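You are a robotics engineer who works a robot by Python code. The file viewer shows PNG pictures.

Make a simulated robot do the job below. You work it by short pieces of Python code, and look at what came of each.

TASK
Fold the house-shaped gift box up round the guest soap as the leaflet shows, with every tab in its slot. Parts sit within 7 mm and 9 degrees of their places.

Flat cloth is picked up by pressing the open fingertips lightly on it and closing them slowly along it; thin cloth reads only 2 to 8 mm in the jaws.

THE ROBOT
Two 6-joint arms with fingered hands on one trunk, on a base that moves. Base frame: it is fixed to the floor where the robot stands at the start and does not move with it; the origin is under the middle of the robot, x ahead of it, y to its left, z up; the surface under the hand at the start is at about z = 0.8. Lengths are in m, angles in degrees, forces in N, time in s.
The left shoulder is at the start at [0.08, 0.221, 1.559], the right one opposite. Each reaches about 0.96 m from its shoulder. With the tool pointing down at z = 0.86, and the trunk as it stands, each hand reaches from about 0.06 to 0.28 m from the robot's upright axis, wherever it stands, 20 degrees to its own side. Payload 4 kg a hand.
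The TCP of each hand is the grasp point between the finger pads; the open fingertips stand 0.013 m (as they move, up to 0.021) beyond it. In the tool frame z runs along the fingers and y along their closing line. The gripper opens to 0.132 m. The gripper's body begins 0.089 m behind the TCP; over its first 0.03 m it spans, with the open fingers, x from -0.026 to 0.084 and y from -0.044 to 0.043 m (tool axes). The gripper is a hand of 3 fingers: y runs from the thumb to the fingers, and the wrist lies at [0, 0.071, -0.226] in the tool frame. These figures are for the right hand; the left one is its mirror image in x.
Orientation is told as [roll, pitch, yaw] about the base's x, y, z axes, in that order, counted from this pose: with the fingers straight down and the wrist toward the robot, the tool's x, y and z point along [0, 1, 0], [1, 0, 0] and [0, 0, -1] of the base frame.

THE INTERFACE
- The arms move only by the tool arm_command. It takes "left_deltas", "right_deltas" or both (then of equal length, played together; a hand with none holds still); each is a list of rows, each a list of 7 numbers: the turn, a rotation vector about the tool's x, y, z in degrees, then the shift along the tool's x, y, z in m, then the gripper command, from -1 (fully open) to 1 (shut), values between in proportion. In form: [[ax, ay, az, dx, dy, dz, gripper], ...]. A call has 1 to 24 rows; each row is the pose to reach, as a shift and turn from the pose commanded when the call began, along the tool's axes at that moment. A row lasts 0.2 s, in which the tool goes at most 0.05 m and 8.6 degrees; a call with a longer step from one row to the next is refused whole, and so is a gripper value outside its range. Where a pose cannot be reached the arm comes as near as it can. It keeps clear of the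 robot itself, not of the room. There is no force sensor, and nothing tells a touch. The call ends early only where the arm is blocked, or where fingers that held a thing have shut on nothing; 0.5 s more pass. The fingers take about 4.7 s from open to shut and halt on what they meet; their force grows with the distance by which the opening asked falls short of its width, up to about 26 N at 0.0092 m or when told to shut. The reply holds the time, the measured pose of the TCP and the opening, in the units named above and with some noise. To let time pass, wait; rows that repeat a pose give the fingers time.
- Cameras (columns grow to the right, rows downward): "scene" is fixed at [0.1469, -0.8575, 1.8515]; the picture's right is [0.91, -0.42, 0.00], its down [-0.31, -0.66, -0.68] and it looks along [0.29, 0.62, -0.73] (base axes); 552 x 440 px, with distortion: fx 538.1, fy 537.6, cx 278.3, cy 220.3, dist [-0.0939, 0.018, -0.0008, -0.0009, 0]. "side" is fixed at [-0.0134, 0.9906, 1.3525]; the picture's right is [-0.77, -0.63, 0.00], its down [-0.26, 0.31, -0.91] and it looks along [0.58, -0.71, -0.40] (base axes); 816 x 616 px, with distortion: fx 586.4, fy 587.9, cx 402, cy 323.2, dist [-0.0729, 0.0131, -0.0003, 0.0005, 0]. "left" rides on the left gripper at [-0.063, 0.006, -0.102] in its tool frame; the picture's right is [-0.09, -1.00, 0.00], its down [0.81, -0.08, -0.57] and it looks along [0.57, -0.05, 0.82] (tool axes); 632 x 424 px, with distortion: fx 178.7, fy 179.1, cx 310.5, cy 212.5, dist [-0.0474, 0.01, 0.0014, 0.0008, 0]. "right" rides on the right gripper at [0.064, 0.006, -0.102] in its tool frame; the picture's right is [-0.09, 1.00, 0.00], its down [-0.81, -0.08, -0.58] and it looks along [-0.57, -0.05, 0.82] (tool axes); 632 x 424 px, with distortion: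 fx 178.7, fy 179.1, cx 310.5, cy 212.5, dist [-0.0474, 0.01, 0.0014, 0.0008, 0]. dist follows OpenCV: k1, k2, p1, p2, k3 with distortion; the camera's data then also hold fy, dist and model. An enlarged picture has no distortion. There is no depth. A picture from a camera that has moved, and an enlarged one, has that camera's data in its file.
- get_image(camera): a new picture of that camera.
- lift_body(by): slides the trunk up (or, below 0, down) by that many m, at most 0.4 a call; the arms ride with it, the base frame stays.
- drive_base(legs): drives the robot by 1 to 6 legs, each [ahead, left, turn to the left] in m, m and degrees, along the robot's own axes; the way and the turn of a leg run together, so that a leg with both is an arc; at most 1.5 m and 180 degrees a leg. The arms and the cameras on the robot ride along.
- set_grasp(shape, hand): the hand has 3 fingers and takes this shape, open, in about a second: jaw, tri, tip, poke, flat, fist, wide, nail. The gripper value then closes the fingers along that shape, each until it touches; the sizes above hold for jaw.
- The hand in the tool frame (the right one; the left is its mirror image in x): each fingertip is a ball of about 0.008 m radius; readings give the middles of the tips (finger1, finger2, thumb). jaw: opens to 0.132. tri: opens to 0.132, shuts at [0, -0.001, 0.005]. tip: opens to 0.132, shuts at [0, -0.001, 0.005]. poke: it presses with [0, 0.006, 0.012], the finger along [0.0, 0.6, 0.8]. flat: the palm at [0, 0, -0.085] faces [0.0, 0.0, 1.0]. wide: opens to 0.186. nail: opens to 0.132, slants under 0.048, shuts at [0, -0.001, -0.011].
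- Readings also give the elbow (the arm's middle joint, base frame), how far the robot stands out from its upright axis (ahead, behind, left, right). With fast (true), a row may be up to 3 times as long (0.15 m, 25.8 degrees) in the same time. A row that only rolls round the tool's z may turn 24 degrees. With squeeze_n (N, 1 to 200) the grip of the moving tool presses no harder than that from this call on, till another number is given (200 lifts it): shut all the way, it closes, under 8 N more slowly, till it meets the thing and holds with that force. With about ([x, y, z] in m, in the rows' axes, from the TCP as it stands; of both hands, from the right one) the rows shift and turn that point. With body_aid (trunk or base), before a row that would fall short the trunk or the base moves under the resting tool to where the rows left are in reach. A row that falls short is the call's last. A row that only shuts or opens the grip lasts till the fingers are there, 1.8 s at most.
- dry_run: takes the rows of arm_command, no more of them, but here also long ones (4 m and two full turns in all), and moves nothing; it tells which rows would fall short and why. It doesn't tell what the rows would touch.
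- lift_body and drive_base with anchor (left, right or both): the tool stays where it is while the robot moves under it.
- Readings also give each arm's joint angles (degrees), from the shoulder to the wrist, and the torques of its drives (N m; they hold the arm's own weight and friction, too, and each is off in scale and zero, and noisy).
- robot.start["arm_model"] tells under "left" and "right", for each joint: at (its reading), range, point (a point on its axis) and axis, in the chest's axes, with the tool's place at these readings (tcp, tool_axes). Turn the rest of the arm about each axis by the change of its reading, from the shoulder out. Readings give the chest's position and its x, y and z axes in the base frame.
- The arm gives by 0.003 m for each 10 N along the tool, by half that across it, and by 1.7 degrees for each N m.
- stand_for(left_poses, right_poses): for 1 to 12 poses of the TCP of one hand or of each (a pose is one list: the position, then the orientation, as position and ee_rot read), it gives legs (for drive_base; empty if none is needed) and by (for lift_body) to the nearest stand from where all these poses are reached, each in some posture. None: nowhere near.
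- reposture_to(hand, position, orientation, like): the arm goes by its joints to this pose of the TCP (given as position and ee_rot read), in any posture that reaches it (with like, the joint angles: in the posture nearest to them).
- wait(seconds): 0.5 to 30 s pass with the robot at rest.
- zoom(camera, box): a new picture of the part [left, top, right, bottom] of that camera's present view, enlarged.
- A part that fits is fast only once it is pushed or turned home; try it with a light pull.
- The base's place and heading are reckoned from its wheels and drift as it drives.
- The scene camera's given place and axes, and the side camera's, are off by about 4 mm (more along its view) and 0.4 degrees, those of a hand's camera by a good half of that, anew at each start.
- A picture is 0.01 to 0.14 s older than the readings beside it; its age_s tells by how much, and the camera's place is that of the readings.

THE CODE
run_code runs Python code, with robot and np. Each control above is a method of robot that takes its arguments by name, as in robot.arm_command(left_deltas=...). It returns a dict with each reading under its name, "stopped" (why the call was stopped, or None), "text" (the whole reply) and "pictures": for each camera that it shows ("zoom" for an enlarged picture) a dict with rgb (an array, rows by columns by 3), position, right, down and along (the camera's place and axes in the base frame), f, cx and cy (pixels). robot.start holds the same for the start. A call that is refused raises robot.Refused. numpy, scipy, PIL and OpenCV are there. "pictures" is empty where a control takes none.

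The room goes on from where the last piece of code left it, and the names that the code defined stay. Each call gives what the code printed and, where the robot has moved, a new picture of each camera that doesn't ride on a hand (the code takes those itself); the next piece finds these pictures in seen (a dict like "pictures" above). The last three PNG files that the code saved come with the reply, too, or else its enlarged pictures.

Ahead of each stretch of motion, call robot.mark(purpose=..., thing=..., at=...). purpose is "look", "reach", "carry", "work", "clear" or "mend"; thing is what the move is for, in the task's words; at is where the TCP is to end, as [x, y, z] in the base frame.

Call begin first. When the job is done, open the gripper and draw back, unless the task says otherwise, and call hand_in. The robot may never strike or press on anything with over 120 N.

Request:
begin()

```text
The code runs in /workdir/runs/start0.
time_s: 0.0
left_position: [0.5683, 0.3986, 0.9433]
left_ee_rot: [0.1, 0.1, 0.1]
left_gripper_width: 0.132
left_shape: jaw
left_fingertips: [[-0.0111, 0.0744, 0.0052], [0.0117, 0.0736, 0.005], [0.0005, -0.0748, 0.0039]]
left_joint angles: [17.8, 37.5, 0.0, 39.5, -12.5, -115.0, -19.1]
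left_joint torques: [0.67, 14.03, -1.04, 5.49, -0.19, -0.48, 0.08]
left_elbow: [0.3274, 0.3004, 1.2839]
right_position: [0.6006, -0.2211, 0.9429]
right_ee_rot: [-0.1, 0.1, 0.0]
right_gripper_width: 0.1317
right_shape: jaw
right_fingertips: [[0.0113, 0.0739, 0.0045], [-0.0118, 0.0736, 0.0049], [-0.0003, -0.0743, 0.0034]]
right_joint angles: [0.0, 38.7, 0.0, 37.3, 0.0, -115.9, 0.0]
right_joint torques: [0.54, 18.22, -1.28, 7.33, -0.1, -0.59, 0.07]
right_elbow: [0.3431, -0.22, 1.2883]
trunk travel left (down, up): [-0.811, 0.029]
robot x, y, heading: [0.0019, -0.0006, -0.1]
stands out: [0.726, 0.29, 0.449, 0.292]
chest position: [0.0061, 0.0006, 1.56]
chest axes: [[1.0, 0.0, -0.0035], [0.0, 1.0, -0.0005], [0.0035, 0.0005, 1.0]]
at 0 s; pictures: scene, side
```

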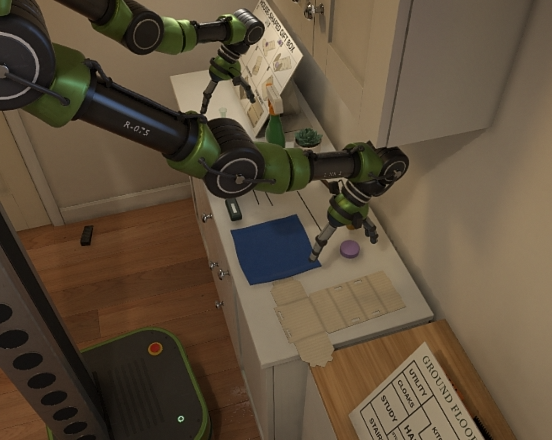

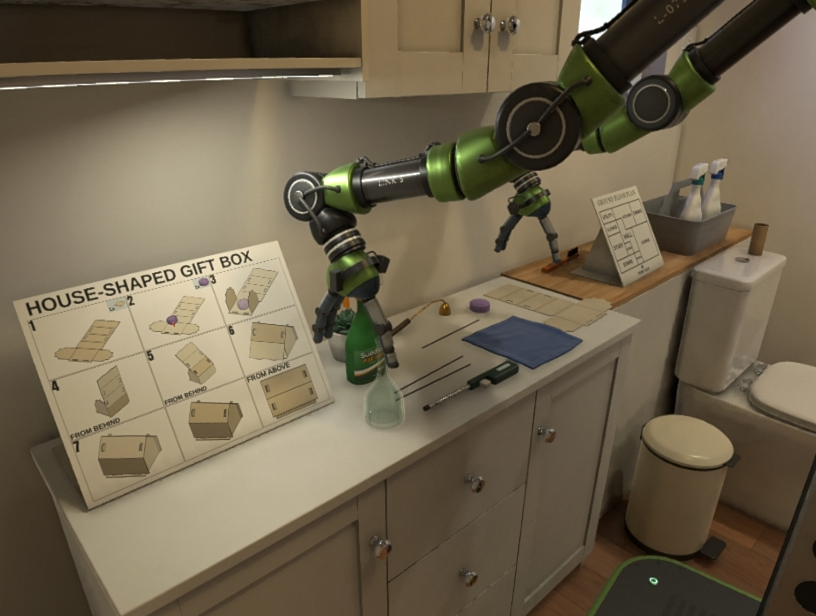

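```python
from PIL import Image
def save(p,name):
    Image.fromarray(p['rgb']).save(name)
def Z(cam,box,name):
    r=robot.zoom(camera=cam,box=box); p=r['pictures']['zoom']; save(p,name); return p
p=Z('side',[10,235,345,510],'leaf.png'); print(p['rgb'].shape)
p=Z('scene',[255,225,425,375],'blank.png');print(p['rgb'].shape, {k:v for k,v in p.items() if k!='rgb'})
```

```text
(612, 816, 3)
(443, 552, 3) {'position': array([ 0.1469, -0.8575,  1.8515]), 'right': array([ 0.9067, -0.4218,  0.    ]), 'down': array([-0.3081, -0.6621, -0.6831]), 'along': array([ 0.2882,  0.6194, -0.7303]), 'f': 1560.9, 'cx': 93.6, 'cy': -13.8, 'age_s': 0.094}
at 0 s; pictures: leaf.png, blank.png
```

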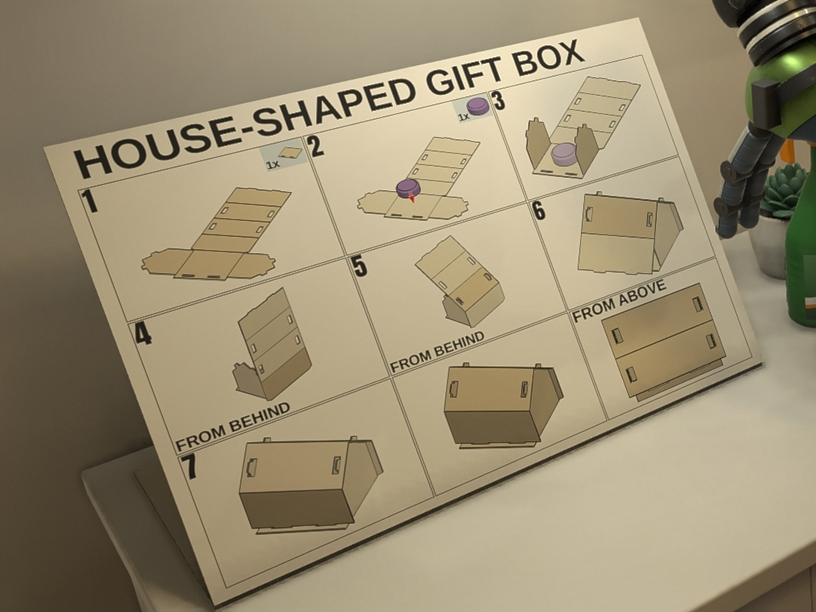

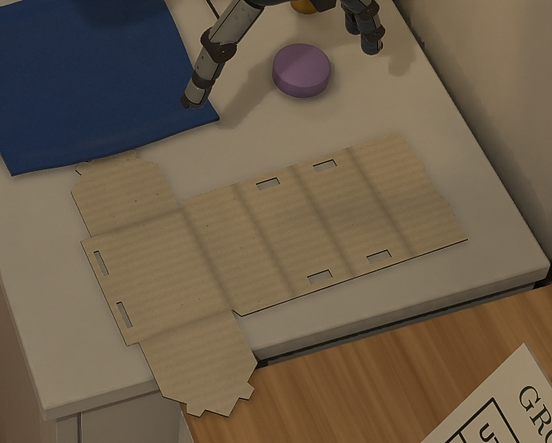

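```python
p=Z('side',[20,285,156,388],'l1.png')
p=Z('side',[120,262,256,365],'l2.png')
p=Z('side',[185,250,321,353],'l3.png')
```

```text
at 0 s; pictures: l1.png, l2.png, l3.png
```

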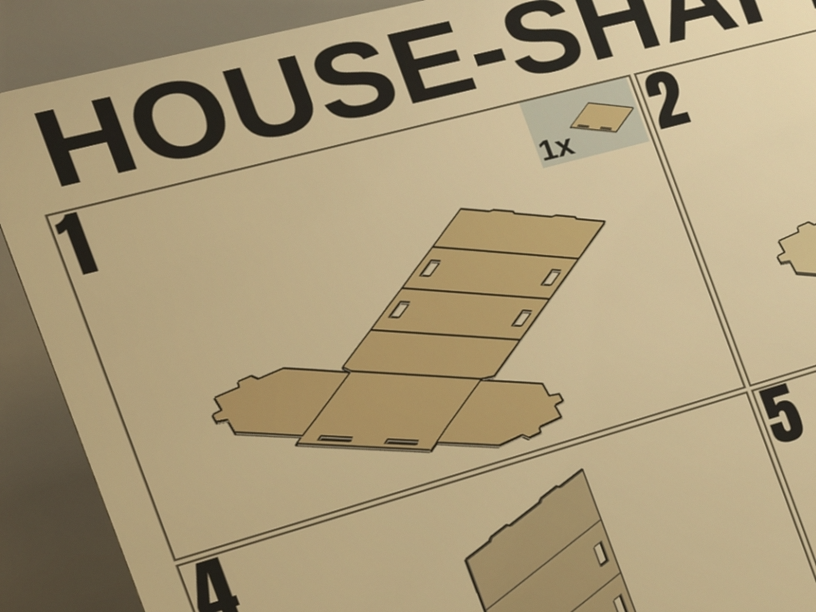

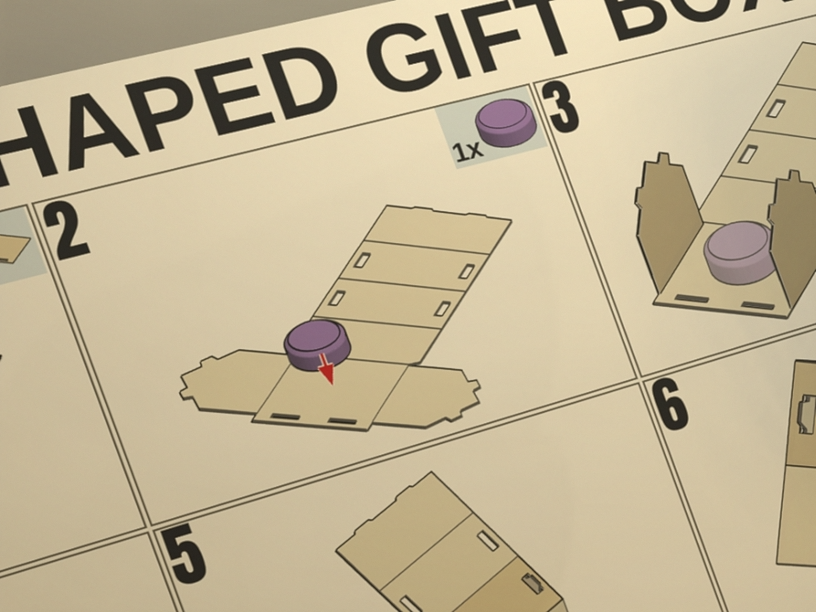

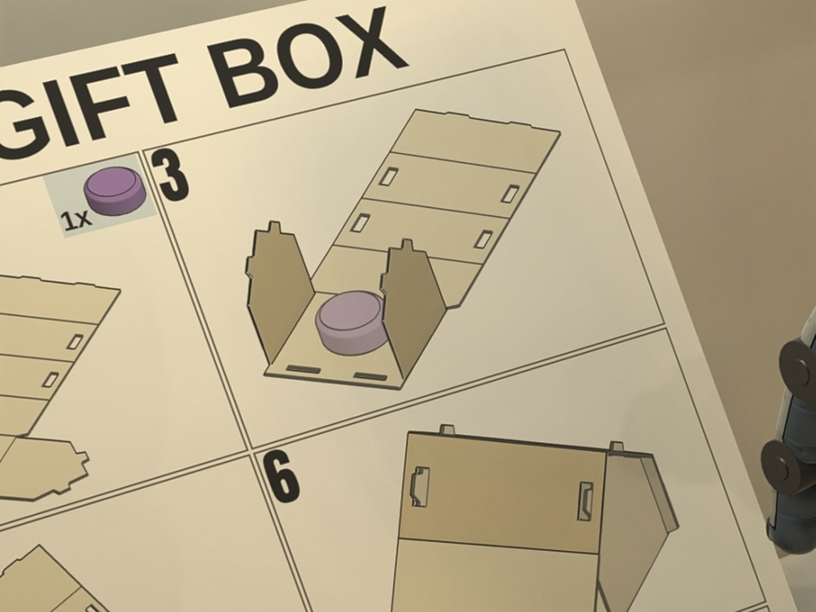

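```python
p=Z('side',[50,345,186,448],'l4.png')
p=Z('side',[130,330,266,433],'l5.png')
p=Z('side',[205,305,341,408],'l6.png')
```

```text
at 0 s; pictures: l4.png, l5.png, l6.png
```

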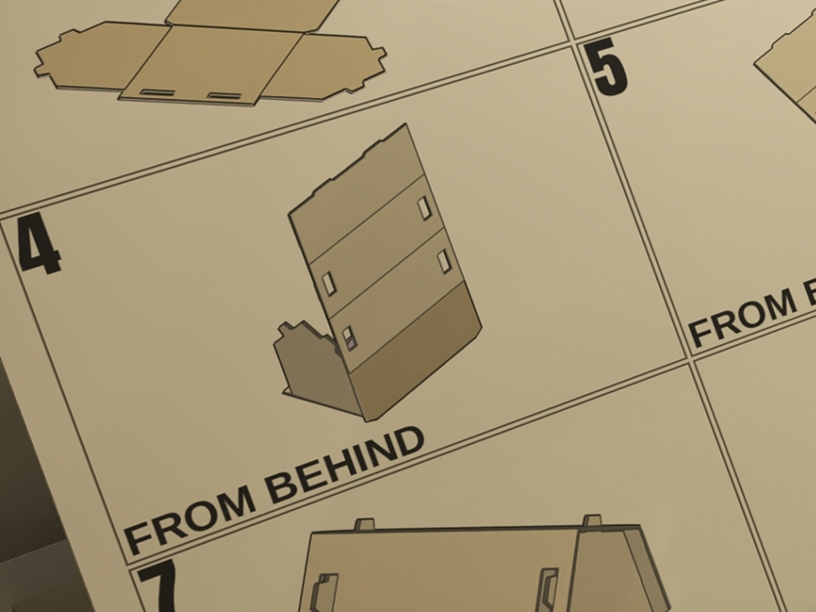

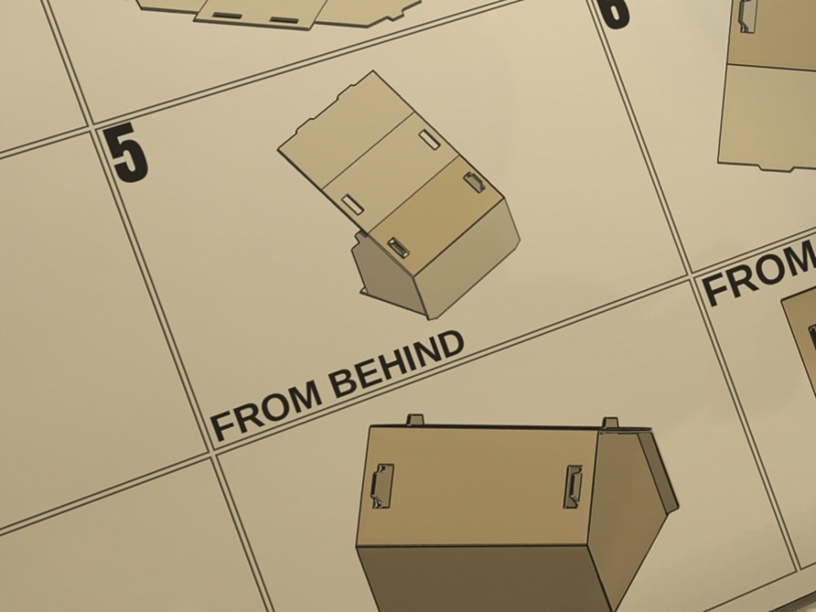

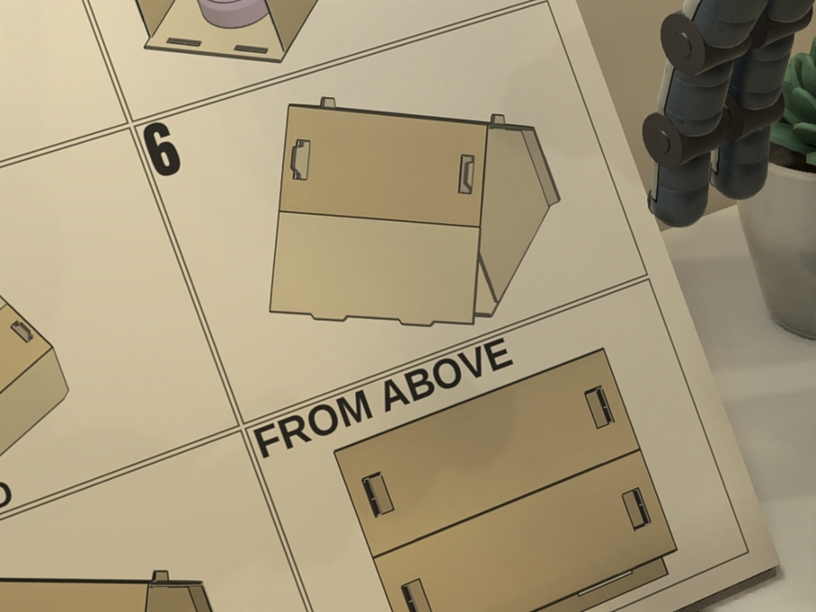

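```python
p=Z('side',[60,400,196,503],'l7.png')
p=Z('side',[150,365,286,468],'l8.png')
p=Z('side',[215,340,351,443],'l9.png')
```

```text
at 0 s; pictures: l7.png, l8.png, l9.png
```

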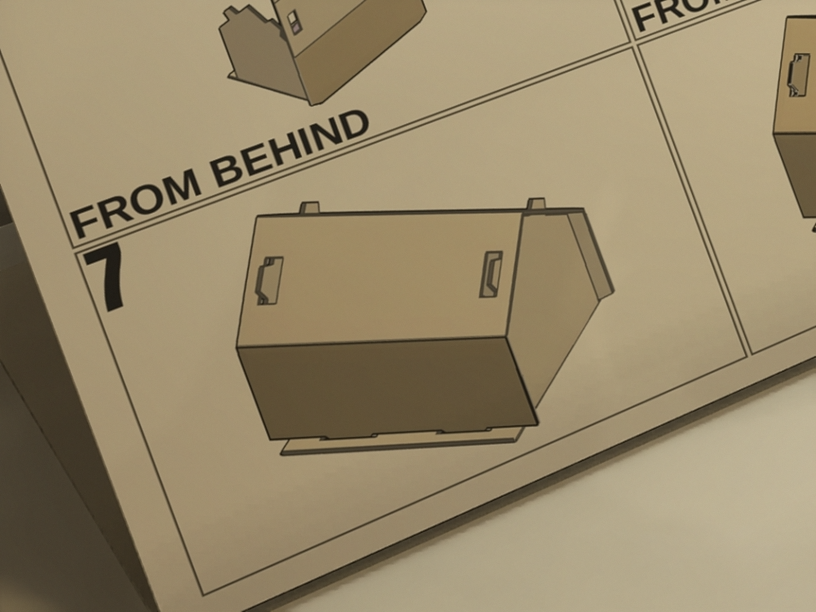

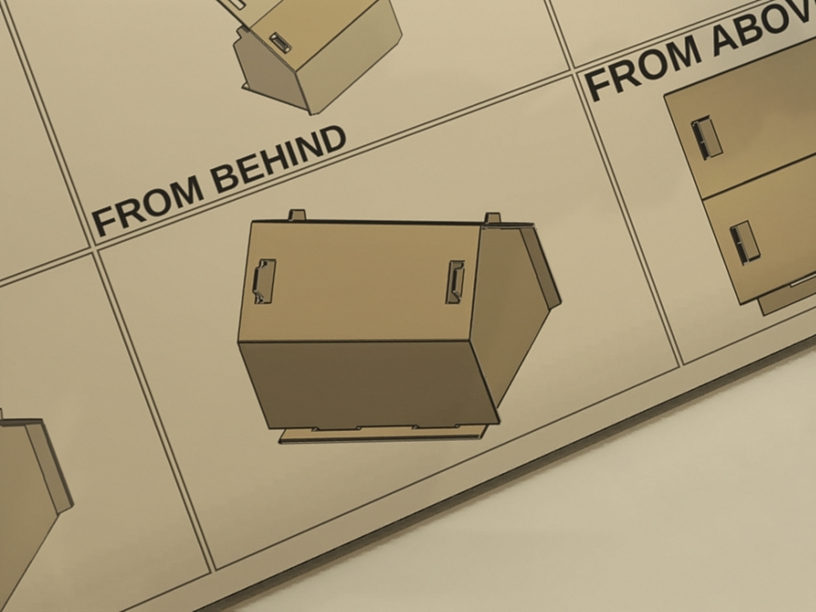

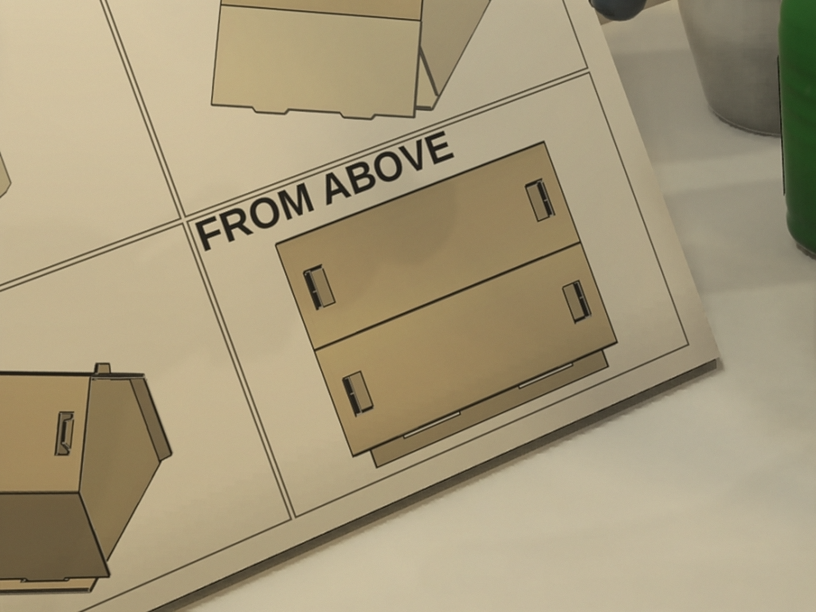

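```python
zA=Z('scene',[262,270,354,370],'b1.png')
zB=Z('scene',[318,258,410,332],'b2.png')
zC=Z('side',[480,250,616,353],'b3.png')
for z in (zA,zB,zC): print(z['rgb'].shape,z['f'],z['cx'],z['cy'])
print(robot.start.keys())
print(robot.start['arm_model'])
```

```text
(443, 552, 3) 2345.9 144.8 -217.3
(443, 552, 3) 3163.9 -232.5 -222.0
(612, 816, 3) 3459.9 -460.2 434.8
dict_keys(['stopped', 'text', 'time_s', 'left_position', 'left_ee_rot', 'left_gripper_width', 'left_shape', 'left_fingertips', 'left_joint angles', 'left_joint torques', 'left_elbow', 'right_position', 'right_ee_rot', 'right_gripper_width', 'right_shape', 'right_fingertips', 'right_joint angles', 'right_joint torques', 'right_elbow', 'trunk travel left (down, up)', 'robot x, y, heading', 'stands out', 'chest position', 'chest axes', 'pictures', 'arm_model'])
{'left': {'at': [17.76, 37.5, 0.0, 39.54, -12.46, -115.02, -19.14], 'range': [[-107.0, 107.0], [-66.0, 124.0], [0.0, 0.0], [2.0, 147.0], [-164.0, 164.0], [-115.0, 115.0], [-172.0, 172.0]], 'point': [[0.0742, 0.22, 0.1041], [0.0746, 0.2201, 0.0005], [0.1401, 0.241, -0.0885], [0.3216, 0.299, -0.273], [0.4153, 0.329, -0.3341], [0.6313, 0.3982, -0.3855], [0.5867, 0.3982, -0.4394]], 'axis': [[-0.0035, -0.0005, 1.0], [0.305, -0.9523, 0.0006], [0.0, 0.0, 0.0], [0.305, -0.9523, 0.0006], [-0.9289, -0.2974, 0.2207], [0.2525, -0.9446, -0.2099], [0.6384, -0.0003, 0.7697]], 'slides': [False, False, False, False, False, False, False], 'tcp': [0.5619, 0.3983, -0.6115], 'tool_axes': [[-0.0002, 1.0, 0.0006], [1.0, 0.0002, 0.0057], [0.0057, 0.0006, -1.0]]}, 'right': {'at': [0.01, 38.75, 0.0, 37.3, -0.01, -115.91, -0.01], 'range': [[-107.0, 107.0], [-66.0, 124.0], [0.0, 0.0], [2.0, 147.0], [-164.0, 164.0], [-115.0, 115.0], [-172.0, 172.0]], 'point': [[0.0742, -0.2216, 0.1039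], [0.0746, -0.2216, 0.0003], [0.1453, -0.2215, -0.0872], [0.3398, -0.2215, -0.2675], [0.4371, -0.2214, -0.3304], [0.663, -0.2214, -0.3857], [0.6183, -0.2214, -0.4396]], 'axis': [[0.0035, 0.0005, -1.0], [-0.0001, -1.0, -0.0005], [0.0, 0.0, 0.0], [-0.0001, -1.0, -0.0005], [0.9713, 0.0, -0.2378], [-0.0001, -1.0, -0.0004], [-0.6383, 0.0003, -0.7698]], 'slides': [False, False, False, False, False, False, False], 'tcp': [0.5936, -0.2213, -0.6117], 'tool_axes': [[0.0, 1.0, 0.0004], [1.0, 0.0, 0.0058], [0.0058, 0.0004, -1.0]]}}
at 0 s; pictures: b1.png, b2.png, b3.png
```

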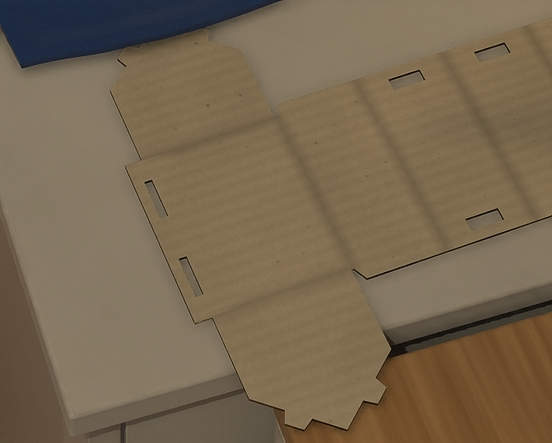

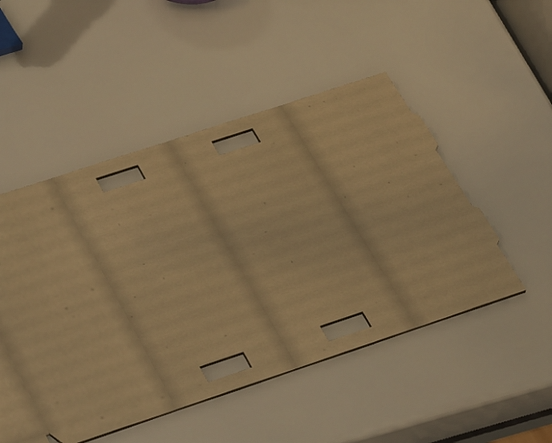

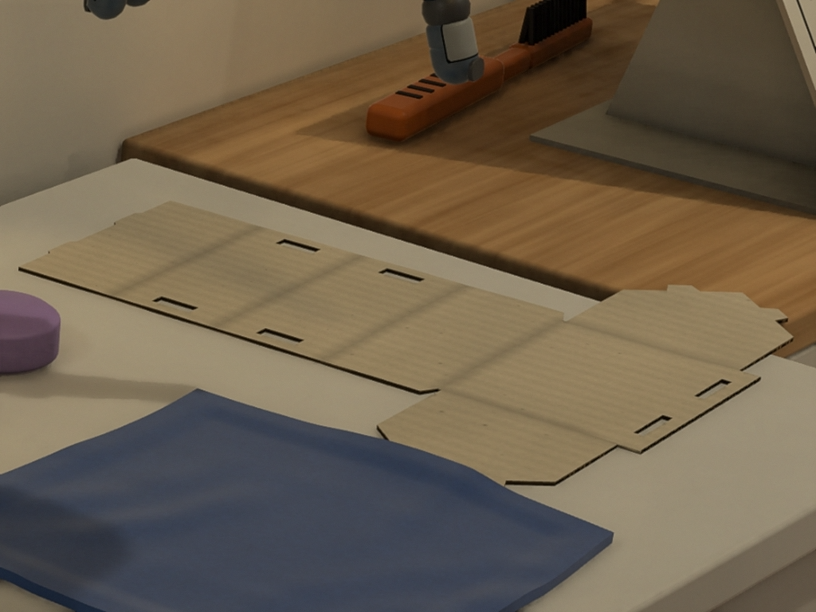

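```python
pr=robot.get_image(camera='right')['pictures']['right']; save(pr,'r.png')
pl=robot.get_image(camera='left')['pictures']['left']; save(pl,'l.png')
print({k:v for k,v in pr.items() if k!='rgb'})
zD=Z('scene',[180,100,460,390],'wide.png')
```

```text
{'position': array([ 0.606 , -0.1572,  1.0448]), 'right': array([ 0.9958, -0.092 , -0.0023]), 'down': array([-0.0739, -0.8141,  0.576 ]), 'along': array([-0.0549, -0.5735, -0.8174]), 'f': 178.7, 'cx': 310.5, 'cy': 212.5, 'fy': 179.1, 'dist': array([-0.0474,  0.01  ,  0.0014,  0.0008,  0.    ]), 'model': 'radial', 'age_s': 0.041}
at 0 s; pictures: r.png, l.png, wide.png
```

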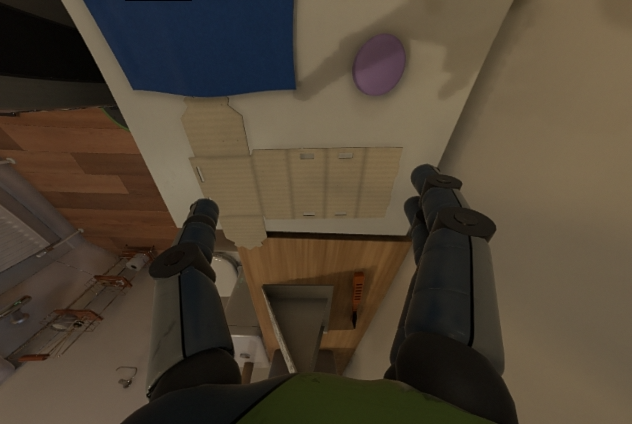

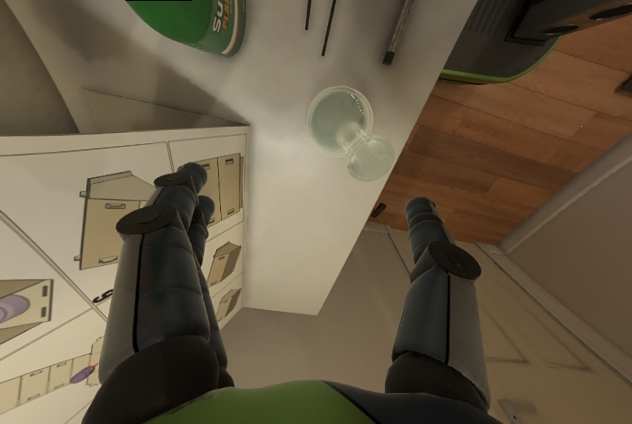

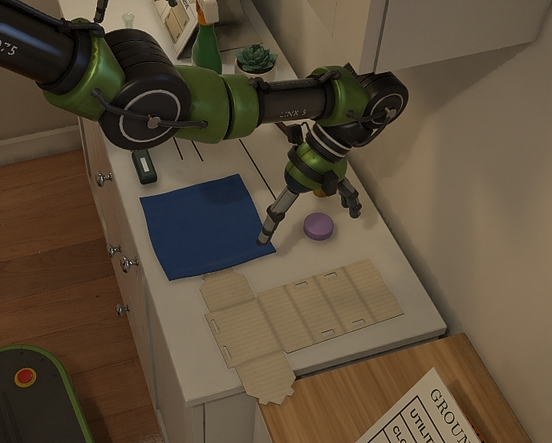

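```python
zR1=Z('right',[165,80,295,167],'r1.png')
zR2=Z('right',[175,135,425,260],'r2.png')
zR3=Z('scene',[250,250,342,323],'r3.png')
for z in (zR1,zR2,zR3): print(z['rgb'].shape,z['f'],z['cx'],z['cy'])
```

```text
(421, 632, 3) 802.6 695.1 625.9
(421, 632, 3) 437.8 344.1 249.5
(443, 552, 3) 3212.4 169.3 -175.9
at 0 s; pictures: r1.png, r2.png, r3.png
```

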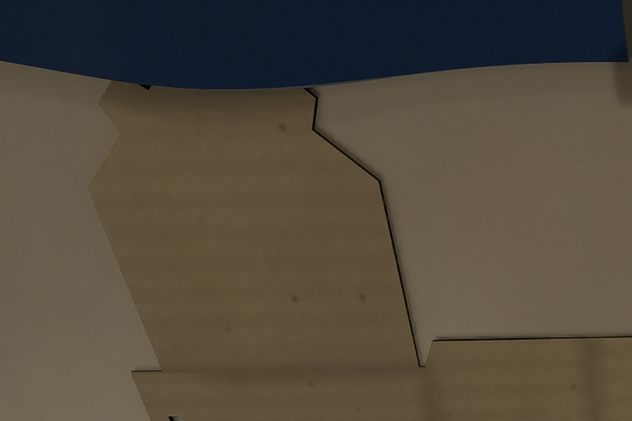

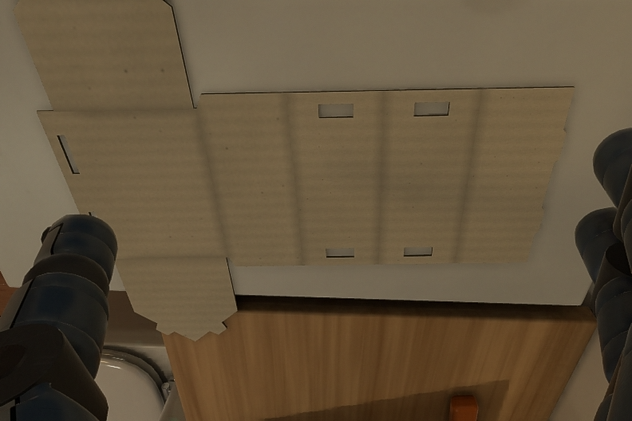

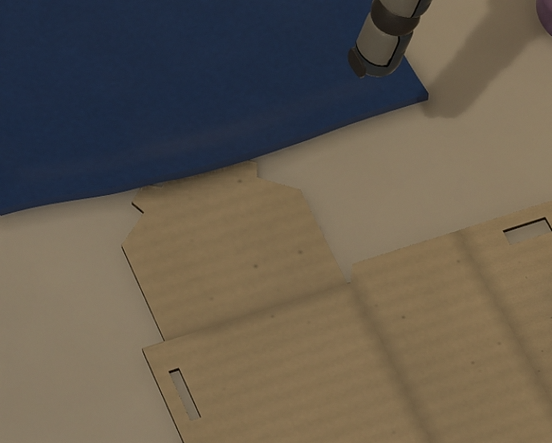

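```python
import cv2
def ray(p,u,v):
    if 'dist' in p and p.get('dist') is not None:
        K=np.array([[p['f'],0,p['cx']],[0,p.get('fy',p['f']),p['cy']],[0,0,1]])
        x,y=cv2.undistortPoints(np.array([[[u,v]]],float),K,np.array(p['dist'],float))[0,0]
    else:
        x,y=(u-p['cx'])/p['f'],(v-p['cy'])/p['f']
    d=np.array(p['along'])+x*np.array(p['right'])+y*np.array(p['down'])
    return np.array(p['position']),d/np.linalg.norm(d)
def onz(p,u,v,z):
    o,d=ray(p,u,v); return o+d*(z-o[2])/d[2]
def tri(obs):
    A=np.zeros((3,3));b=np.zeros(3);R=[]
    for p,u,v in obs:
        o,d=ray(p,u,v);M=np.eye(3)-np.outer(d,d);A+=M;b+=M@o;R.append((M,o))
    X=np.linalg.solve(A,b);return X,[round(float(np.linalg.norm(M@(X-o)))*1000,1) for M,o in R]
def proj(p,X):
    X=np.atleast_2d(X)-np.array(p['position'])
    z=X@np.array(p['along']);x=X@np.array(p['right'])/z;y=X@np.array(p['down'])/z
    if 'dist' in p and p.get('dist') is not None:
        k1,k2,p1,p2,k3=p['dist'];r2=x*x+y*y;k=1+k1*r2+k2*r2*r2
        x,y=x*k+2*p1*x*y+p2*(r2+2*x*x),y*k+p1*(r2+2*y*y)+2*p2*x*y
    return np.stack([p['cx']+p['f']*x,p['cy']+p.get('fy',p['f'])*y],1)
np.set_printoptions(precision=4,suppress=True,linewidth=160)
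print('floor FL',tri([(zA,125,166),(zC,640,450),(zR2,38,110)]))
print('floor FL',tri([(zA,125,166),(zC,640,450)]),tri([(zA,125,166),(zR2,38,110)]))
print('floor FR',tri([(zA,196,322),(zC,760,377)]))
print('end L',tri([(zB,385,72),(zC,19,268),(zR2,574,87)]),tri([(zB,385,72),(zR2,574,87)]))
print('end R',tri([(zB,525,290),(zC,170,201),(zR2,528,261)]),tri([(zB,525,290),(zR2,528,261)]))
print('back L',tri([(zA,278,103),(zC,421,390),(zR2,202,94)]))
def rect(p,z,x0,x1,y0,y1,s=2000):
    # image right = +x ; image up = +y
    xs=np.arange(x0,x1,1/s);ys=np.arange(y1,y0,-1/s)
    XX,YY=np.meshgrid(xs,ys);P=np.stack([XX.ravel(),YY.ravel(),np.full(XX.size,z)],1)
    uv=proj(p,P).astype(np.float32)
    return cv2.remap(p['rgb'],uv[:,0].reshape(XX.shape),uv[:,1].reshape(XX.shape),cv2.INTER_CUBIC)
zS=robot.zoom(camera='scene',box=[255,225,425,375])['pictures']['zoom']
im=rect(zS,0.802,0.33,0.80,-0.56,-0.14)
Image.fromarray(im).save('top.png')
```

```text
floor FL (array([ 0.4316, -0.2183,  0.8068]), [1.1, 1.9, 1.7])
floor FL (array([ 0.4313, -0.2197,  0.8077]), [1.0, 1.0]) (array([ 0.4325, -0.2174,  0.8057]), [0.7, 0.7])
floor FR (array([ 0.424 , -0.3195,  0.8079]), [1.8, 1.8])
end L (array([ 0.7198, -0.2318,  0.8079]), [1.1, 1.2, 1.2]) (array([ 0.7212, -0.2313,  0.806 ]), [0.6, 0.6])
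end R (array([ 0.7118, -0.3465,  0.8078]), [0.7, 2.2, 2.3]) (array([ 0.7136, -0.3459,  0.8055]), [0.1, 0.1])
back L (array([ 0.5232, -0.2175,  0.8078]), [0.8, 2.0, 1.6])
at 0 s; pictures: top.png
```

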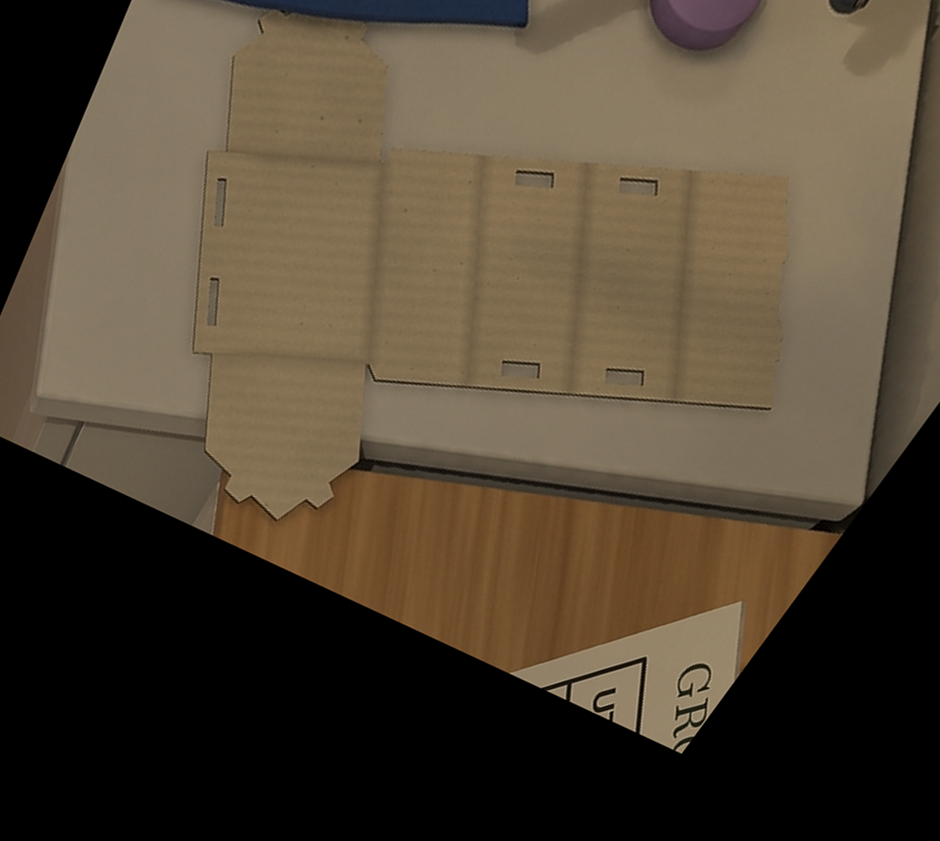

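```python
def Rz(a):
    a=np.radians(a);return np.array([[np.cos(a),-np.sin(a),0],[np.sin(a),np.cos(a),0],[0,0,1]])
def rect2(p,O,ang,u0,u1,v0,v1,s=4000,grid=0.01,gain=1.6):
    us=np.arange(u0,u1,1/s);vs=np.arange(v1,v0,-1/s)
    U,V=np.meshgrid(us,vs);P=np.stack([U.ravel(),V.ravel(),np.zeros(U.size)],1)@Rz(ang).T+O
    uv=proj(p,P).astype(np.float32)
    im=cv2.remap(p['rgb'],uv[:,0].reshape(U.shape),uv[:,1].reshape(U.shape),cv2.INTER_CUBIC)
    im=np.clip(im*gain,0,255).astype(np.uint8).copy()
    if grid:
        for u in np.arange(np.ceil(u0/grid),u1/grid)*grid:
            x=int(round((u-u0)*s));cv2.putText(im,str(int(round(u*1000))),(x-10,12),0,0.35,(255,255,0),1)
            for v in np.arange(np.ceil(v0/grid),v1/grid)*grid:
                y=int(round((v1-v)*s));cv2.circle(im,(x,y),1,(255,0,0),-1)
        for v in np.arange(np.ceil(v0/grid),v1/grid)*grid:
            y=int(round((v1-v)*s));cv2.putText(im,str(int(round(v*1000))),(0,y+4),0,0.35,(255,255,0),1)
    return im
z0=0.806
a=onz(zA,125,166,z0);b=onz(zA,196,322,z0);c=onz(zB,385,72,z0);d=onz(zB,525,290,z0)
print(a,b,c,d,np.linalg.norm(a-b),np.linalg.norm(c-d))
O=(a+b)/2;e=(c+d)/2-O;ang=np.degrees(np.arctan2(e[1],e[0]));print(O,ang,np.linalg.norm(e))
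Image.fromarray(rect2(zA,O,ang,-0.02,0.15,-0.145,0.145,s=4000)).save('t1.png')
Image.fromarray(rect2(zB,O,ang,0.12,0.31,-0.075,0.075,s=5000)).save('t2.png')
Image.fromarray(rect2(zR2,O,ang,-0.02,0.31,-0.145,0.1,s=3500)).save('t3.png')
```

```text
[ 0.4328 -0.2182  0.806 ] [ 0.4263 -0.3179  0.806 ] [ 0.7219 -0.2311  0.806 ] [ 0.7132 -0.3461  0.806 ] 0.0998519364690098 0.11532052947688588
[ 0.4296 -0.2681  0.806 ] -4.086456492764453 0.2886994288523047
at 0 s; pictures: t1.png, t2.png, t3.png
```

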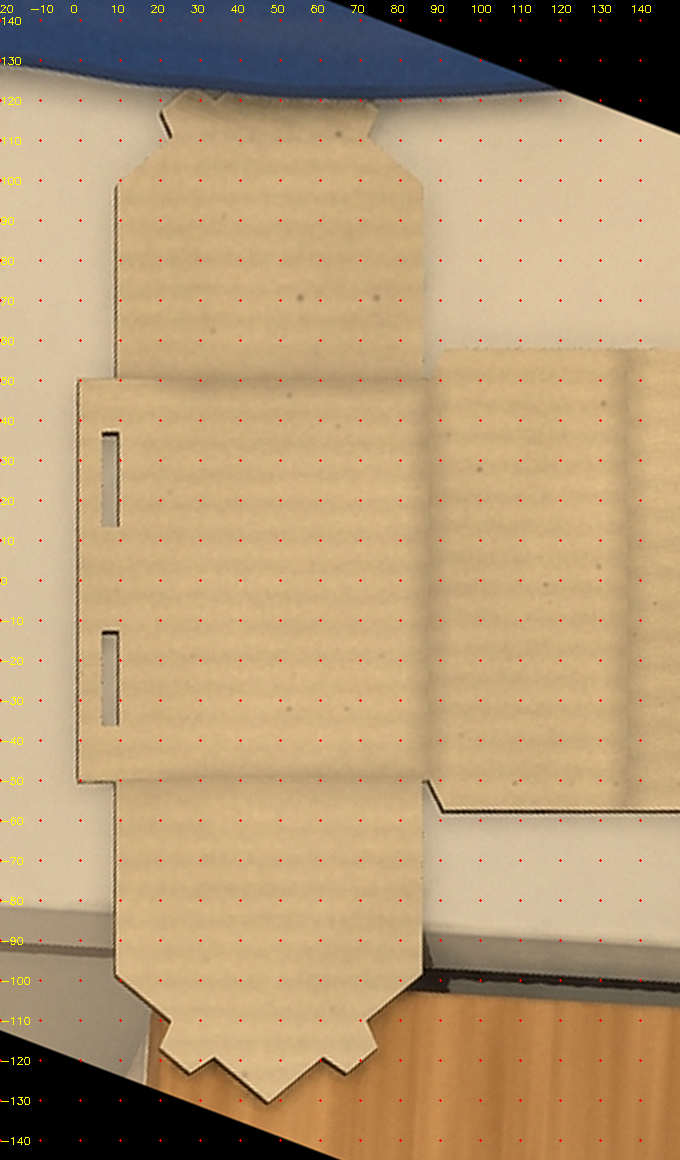

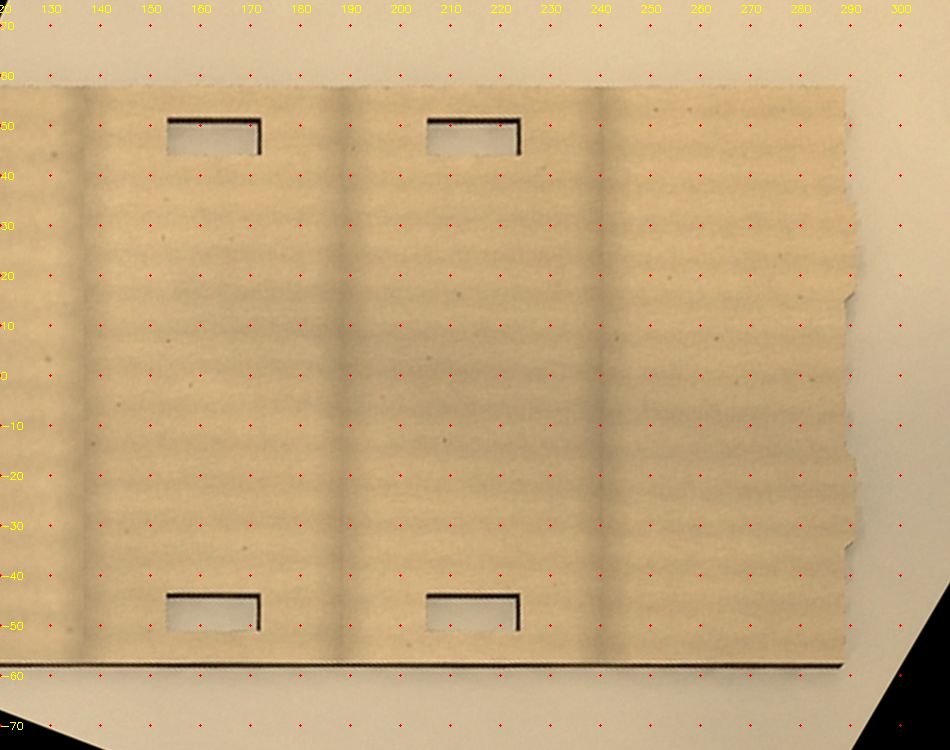

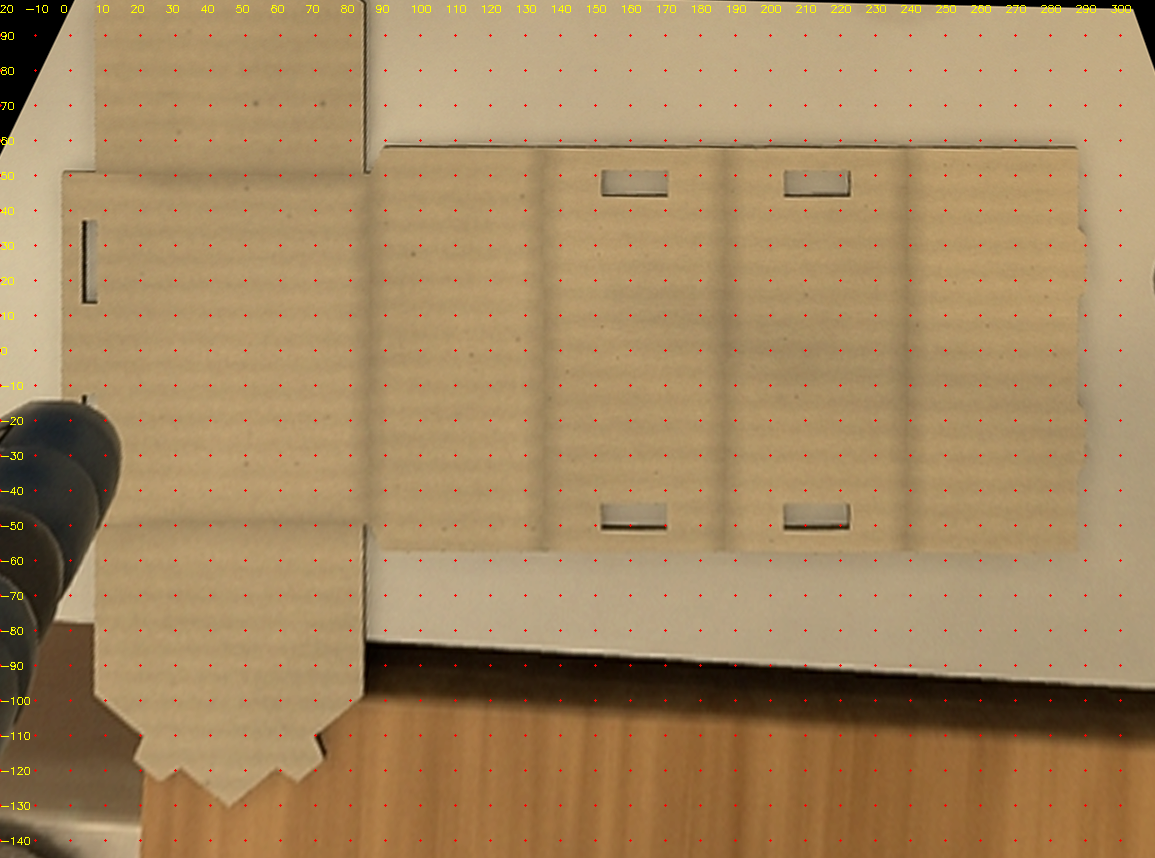

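```python
s1=Z('side',[300,250,436,400],'s1.png')
s2=Z('side',[470,170,606,273],'s2.png')
s3=Z('scene',[300,200,392,273],'s3.png')
```

```text
at 0 s; pictures: s1.png, s2.png, s3.png
```

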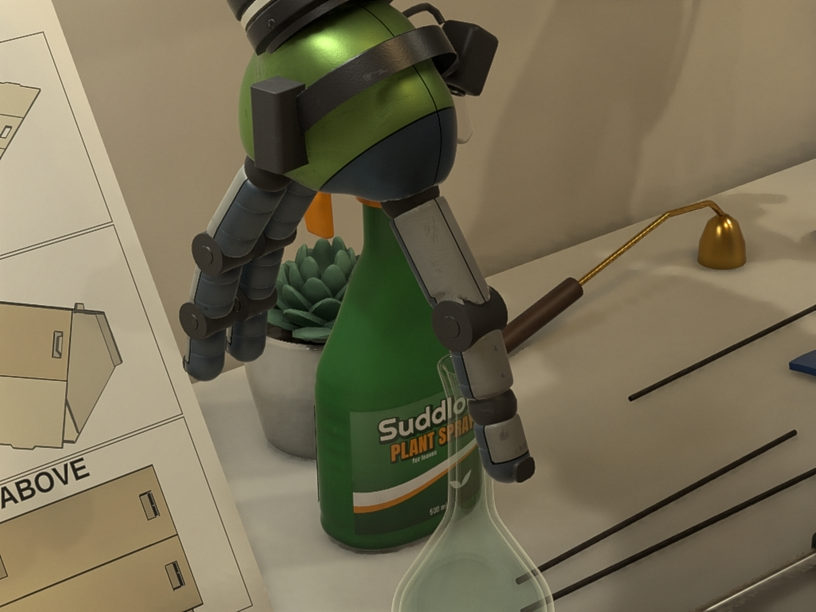

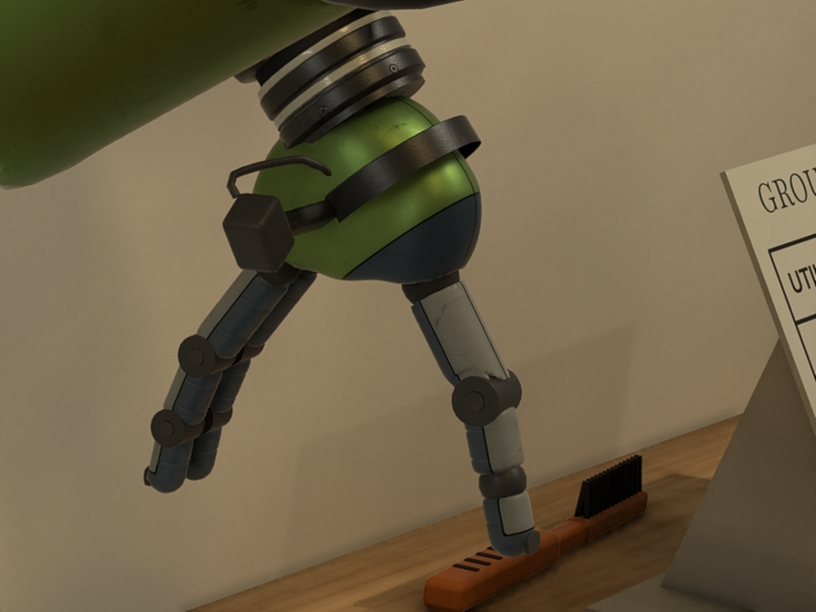

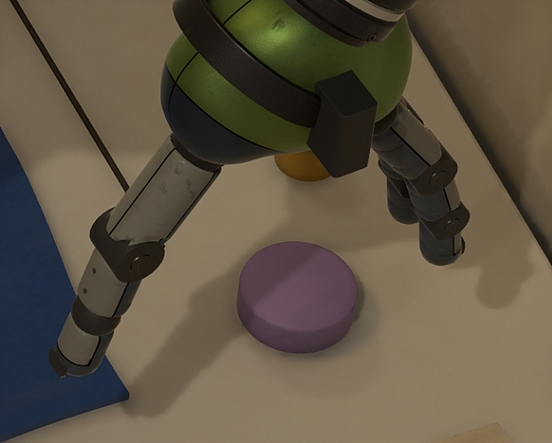

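```python
S0=robot.start['pictures']['scene'];D0=robot.start['pictures']['side']
def up(p,k,name,gain=1.4):
    Image.fromarray(np.clip(cv2.resize(p['rgb'],None,fx=k,fy=k,interpolation=cv2.INTER_CUBIC)*gain,0,255).astype(np.uint8)).save(name)
up(S0,2,'S0.png');up(D0,1.5,'D0.png');up(pr,2,'R0.png')
```

```text
at 0 s; pictures: S0.png, D0.png, R0.png
```

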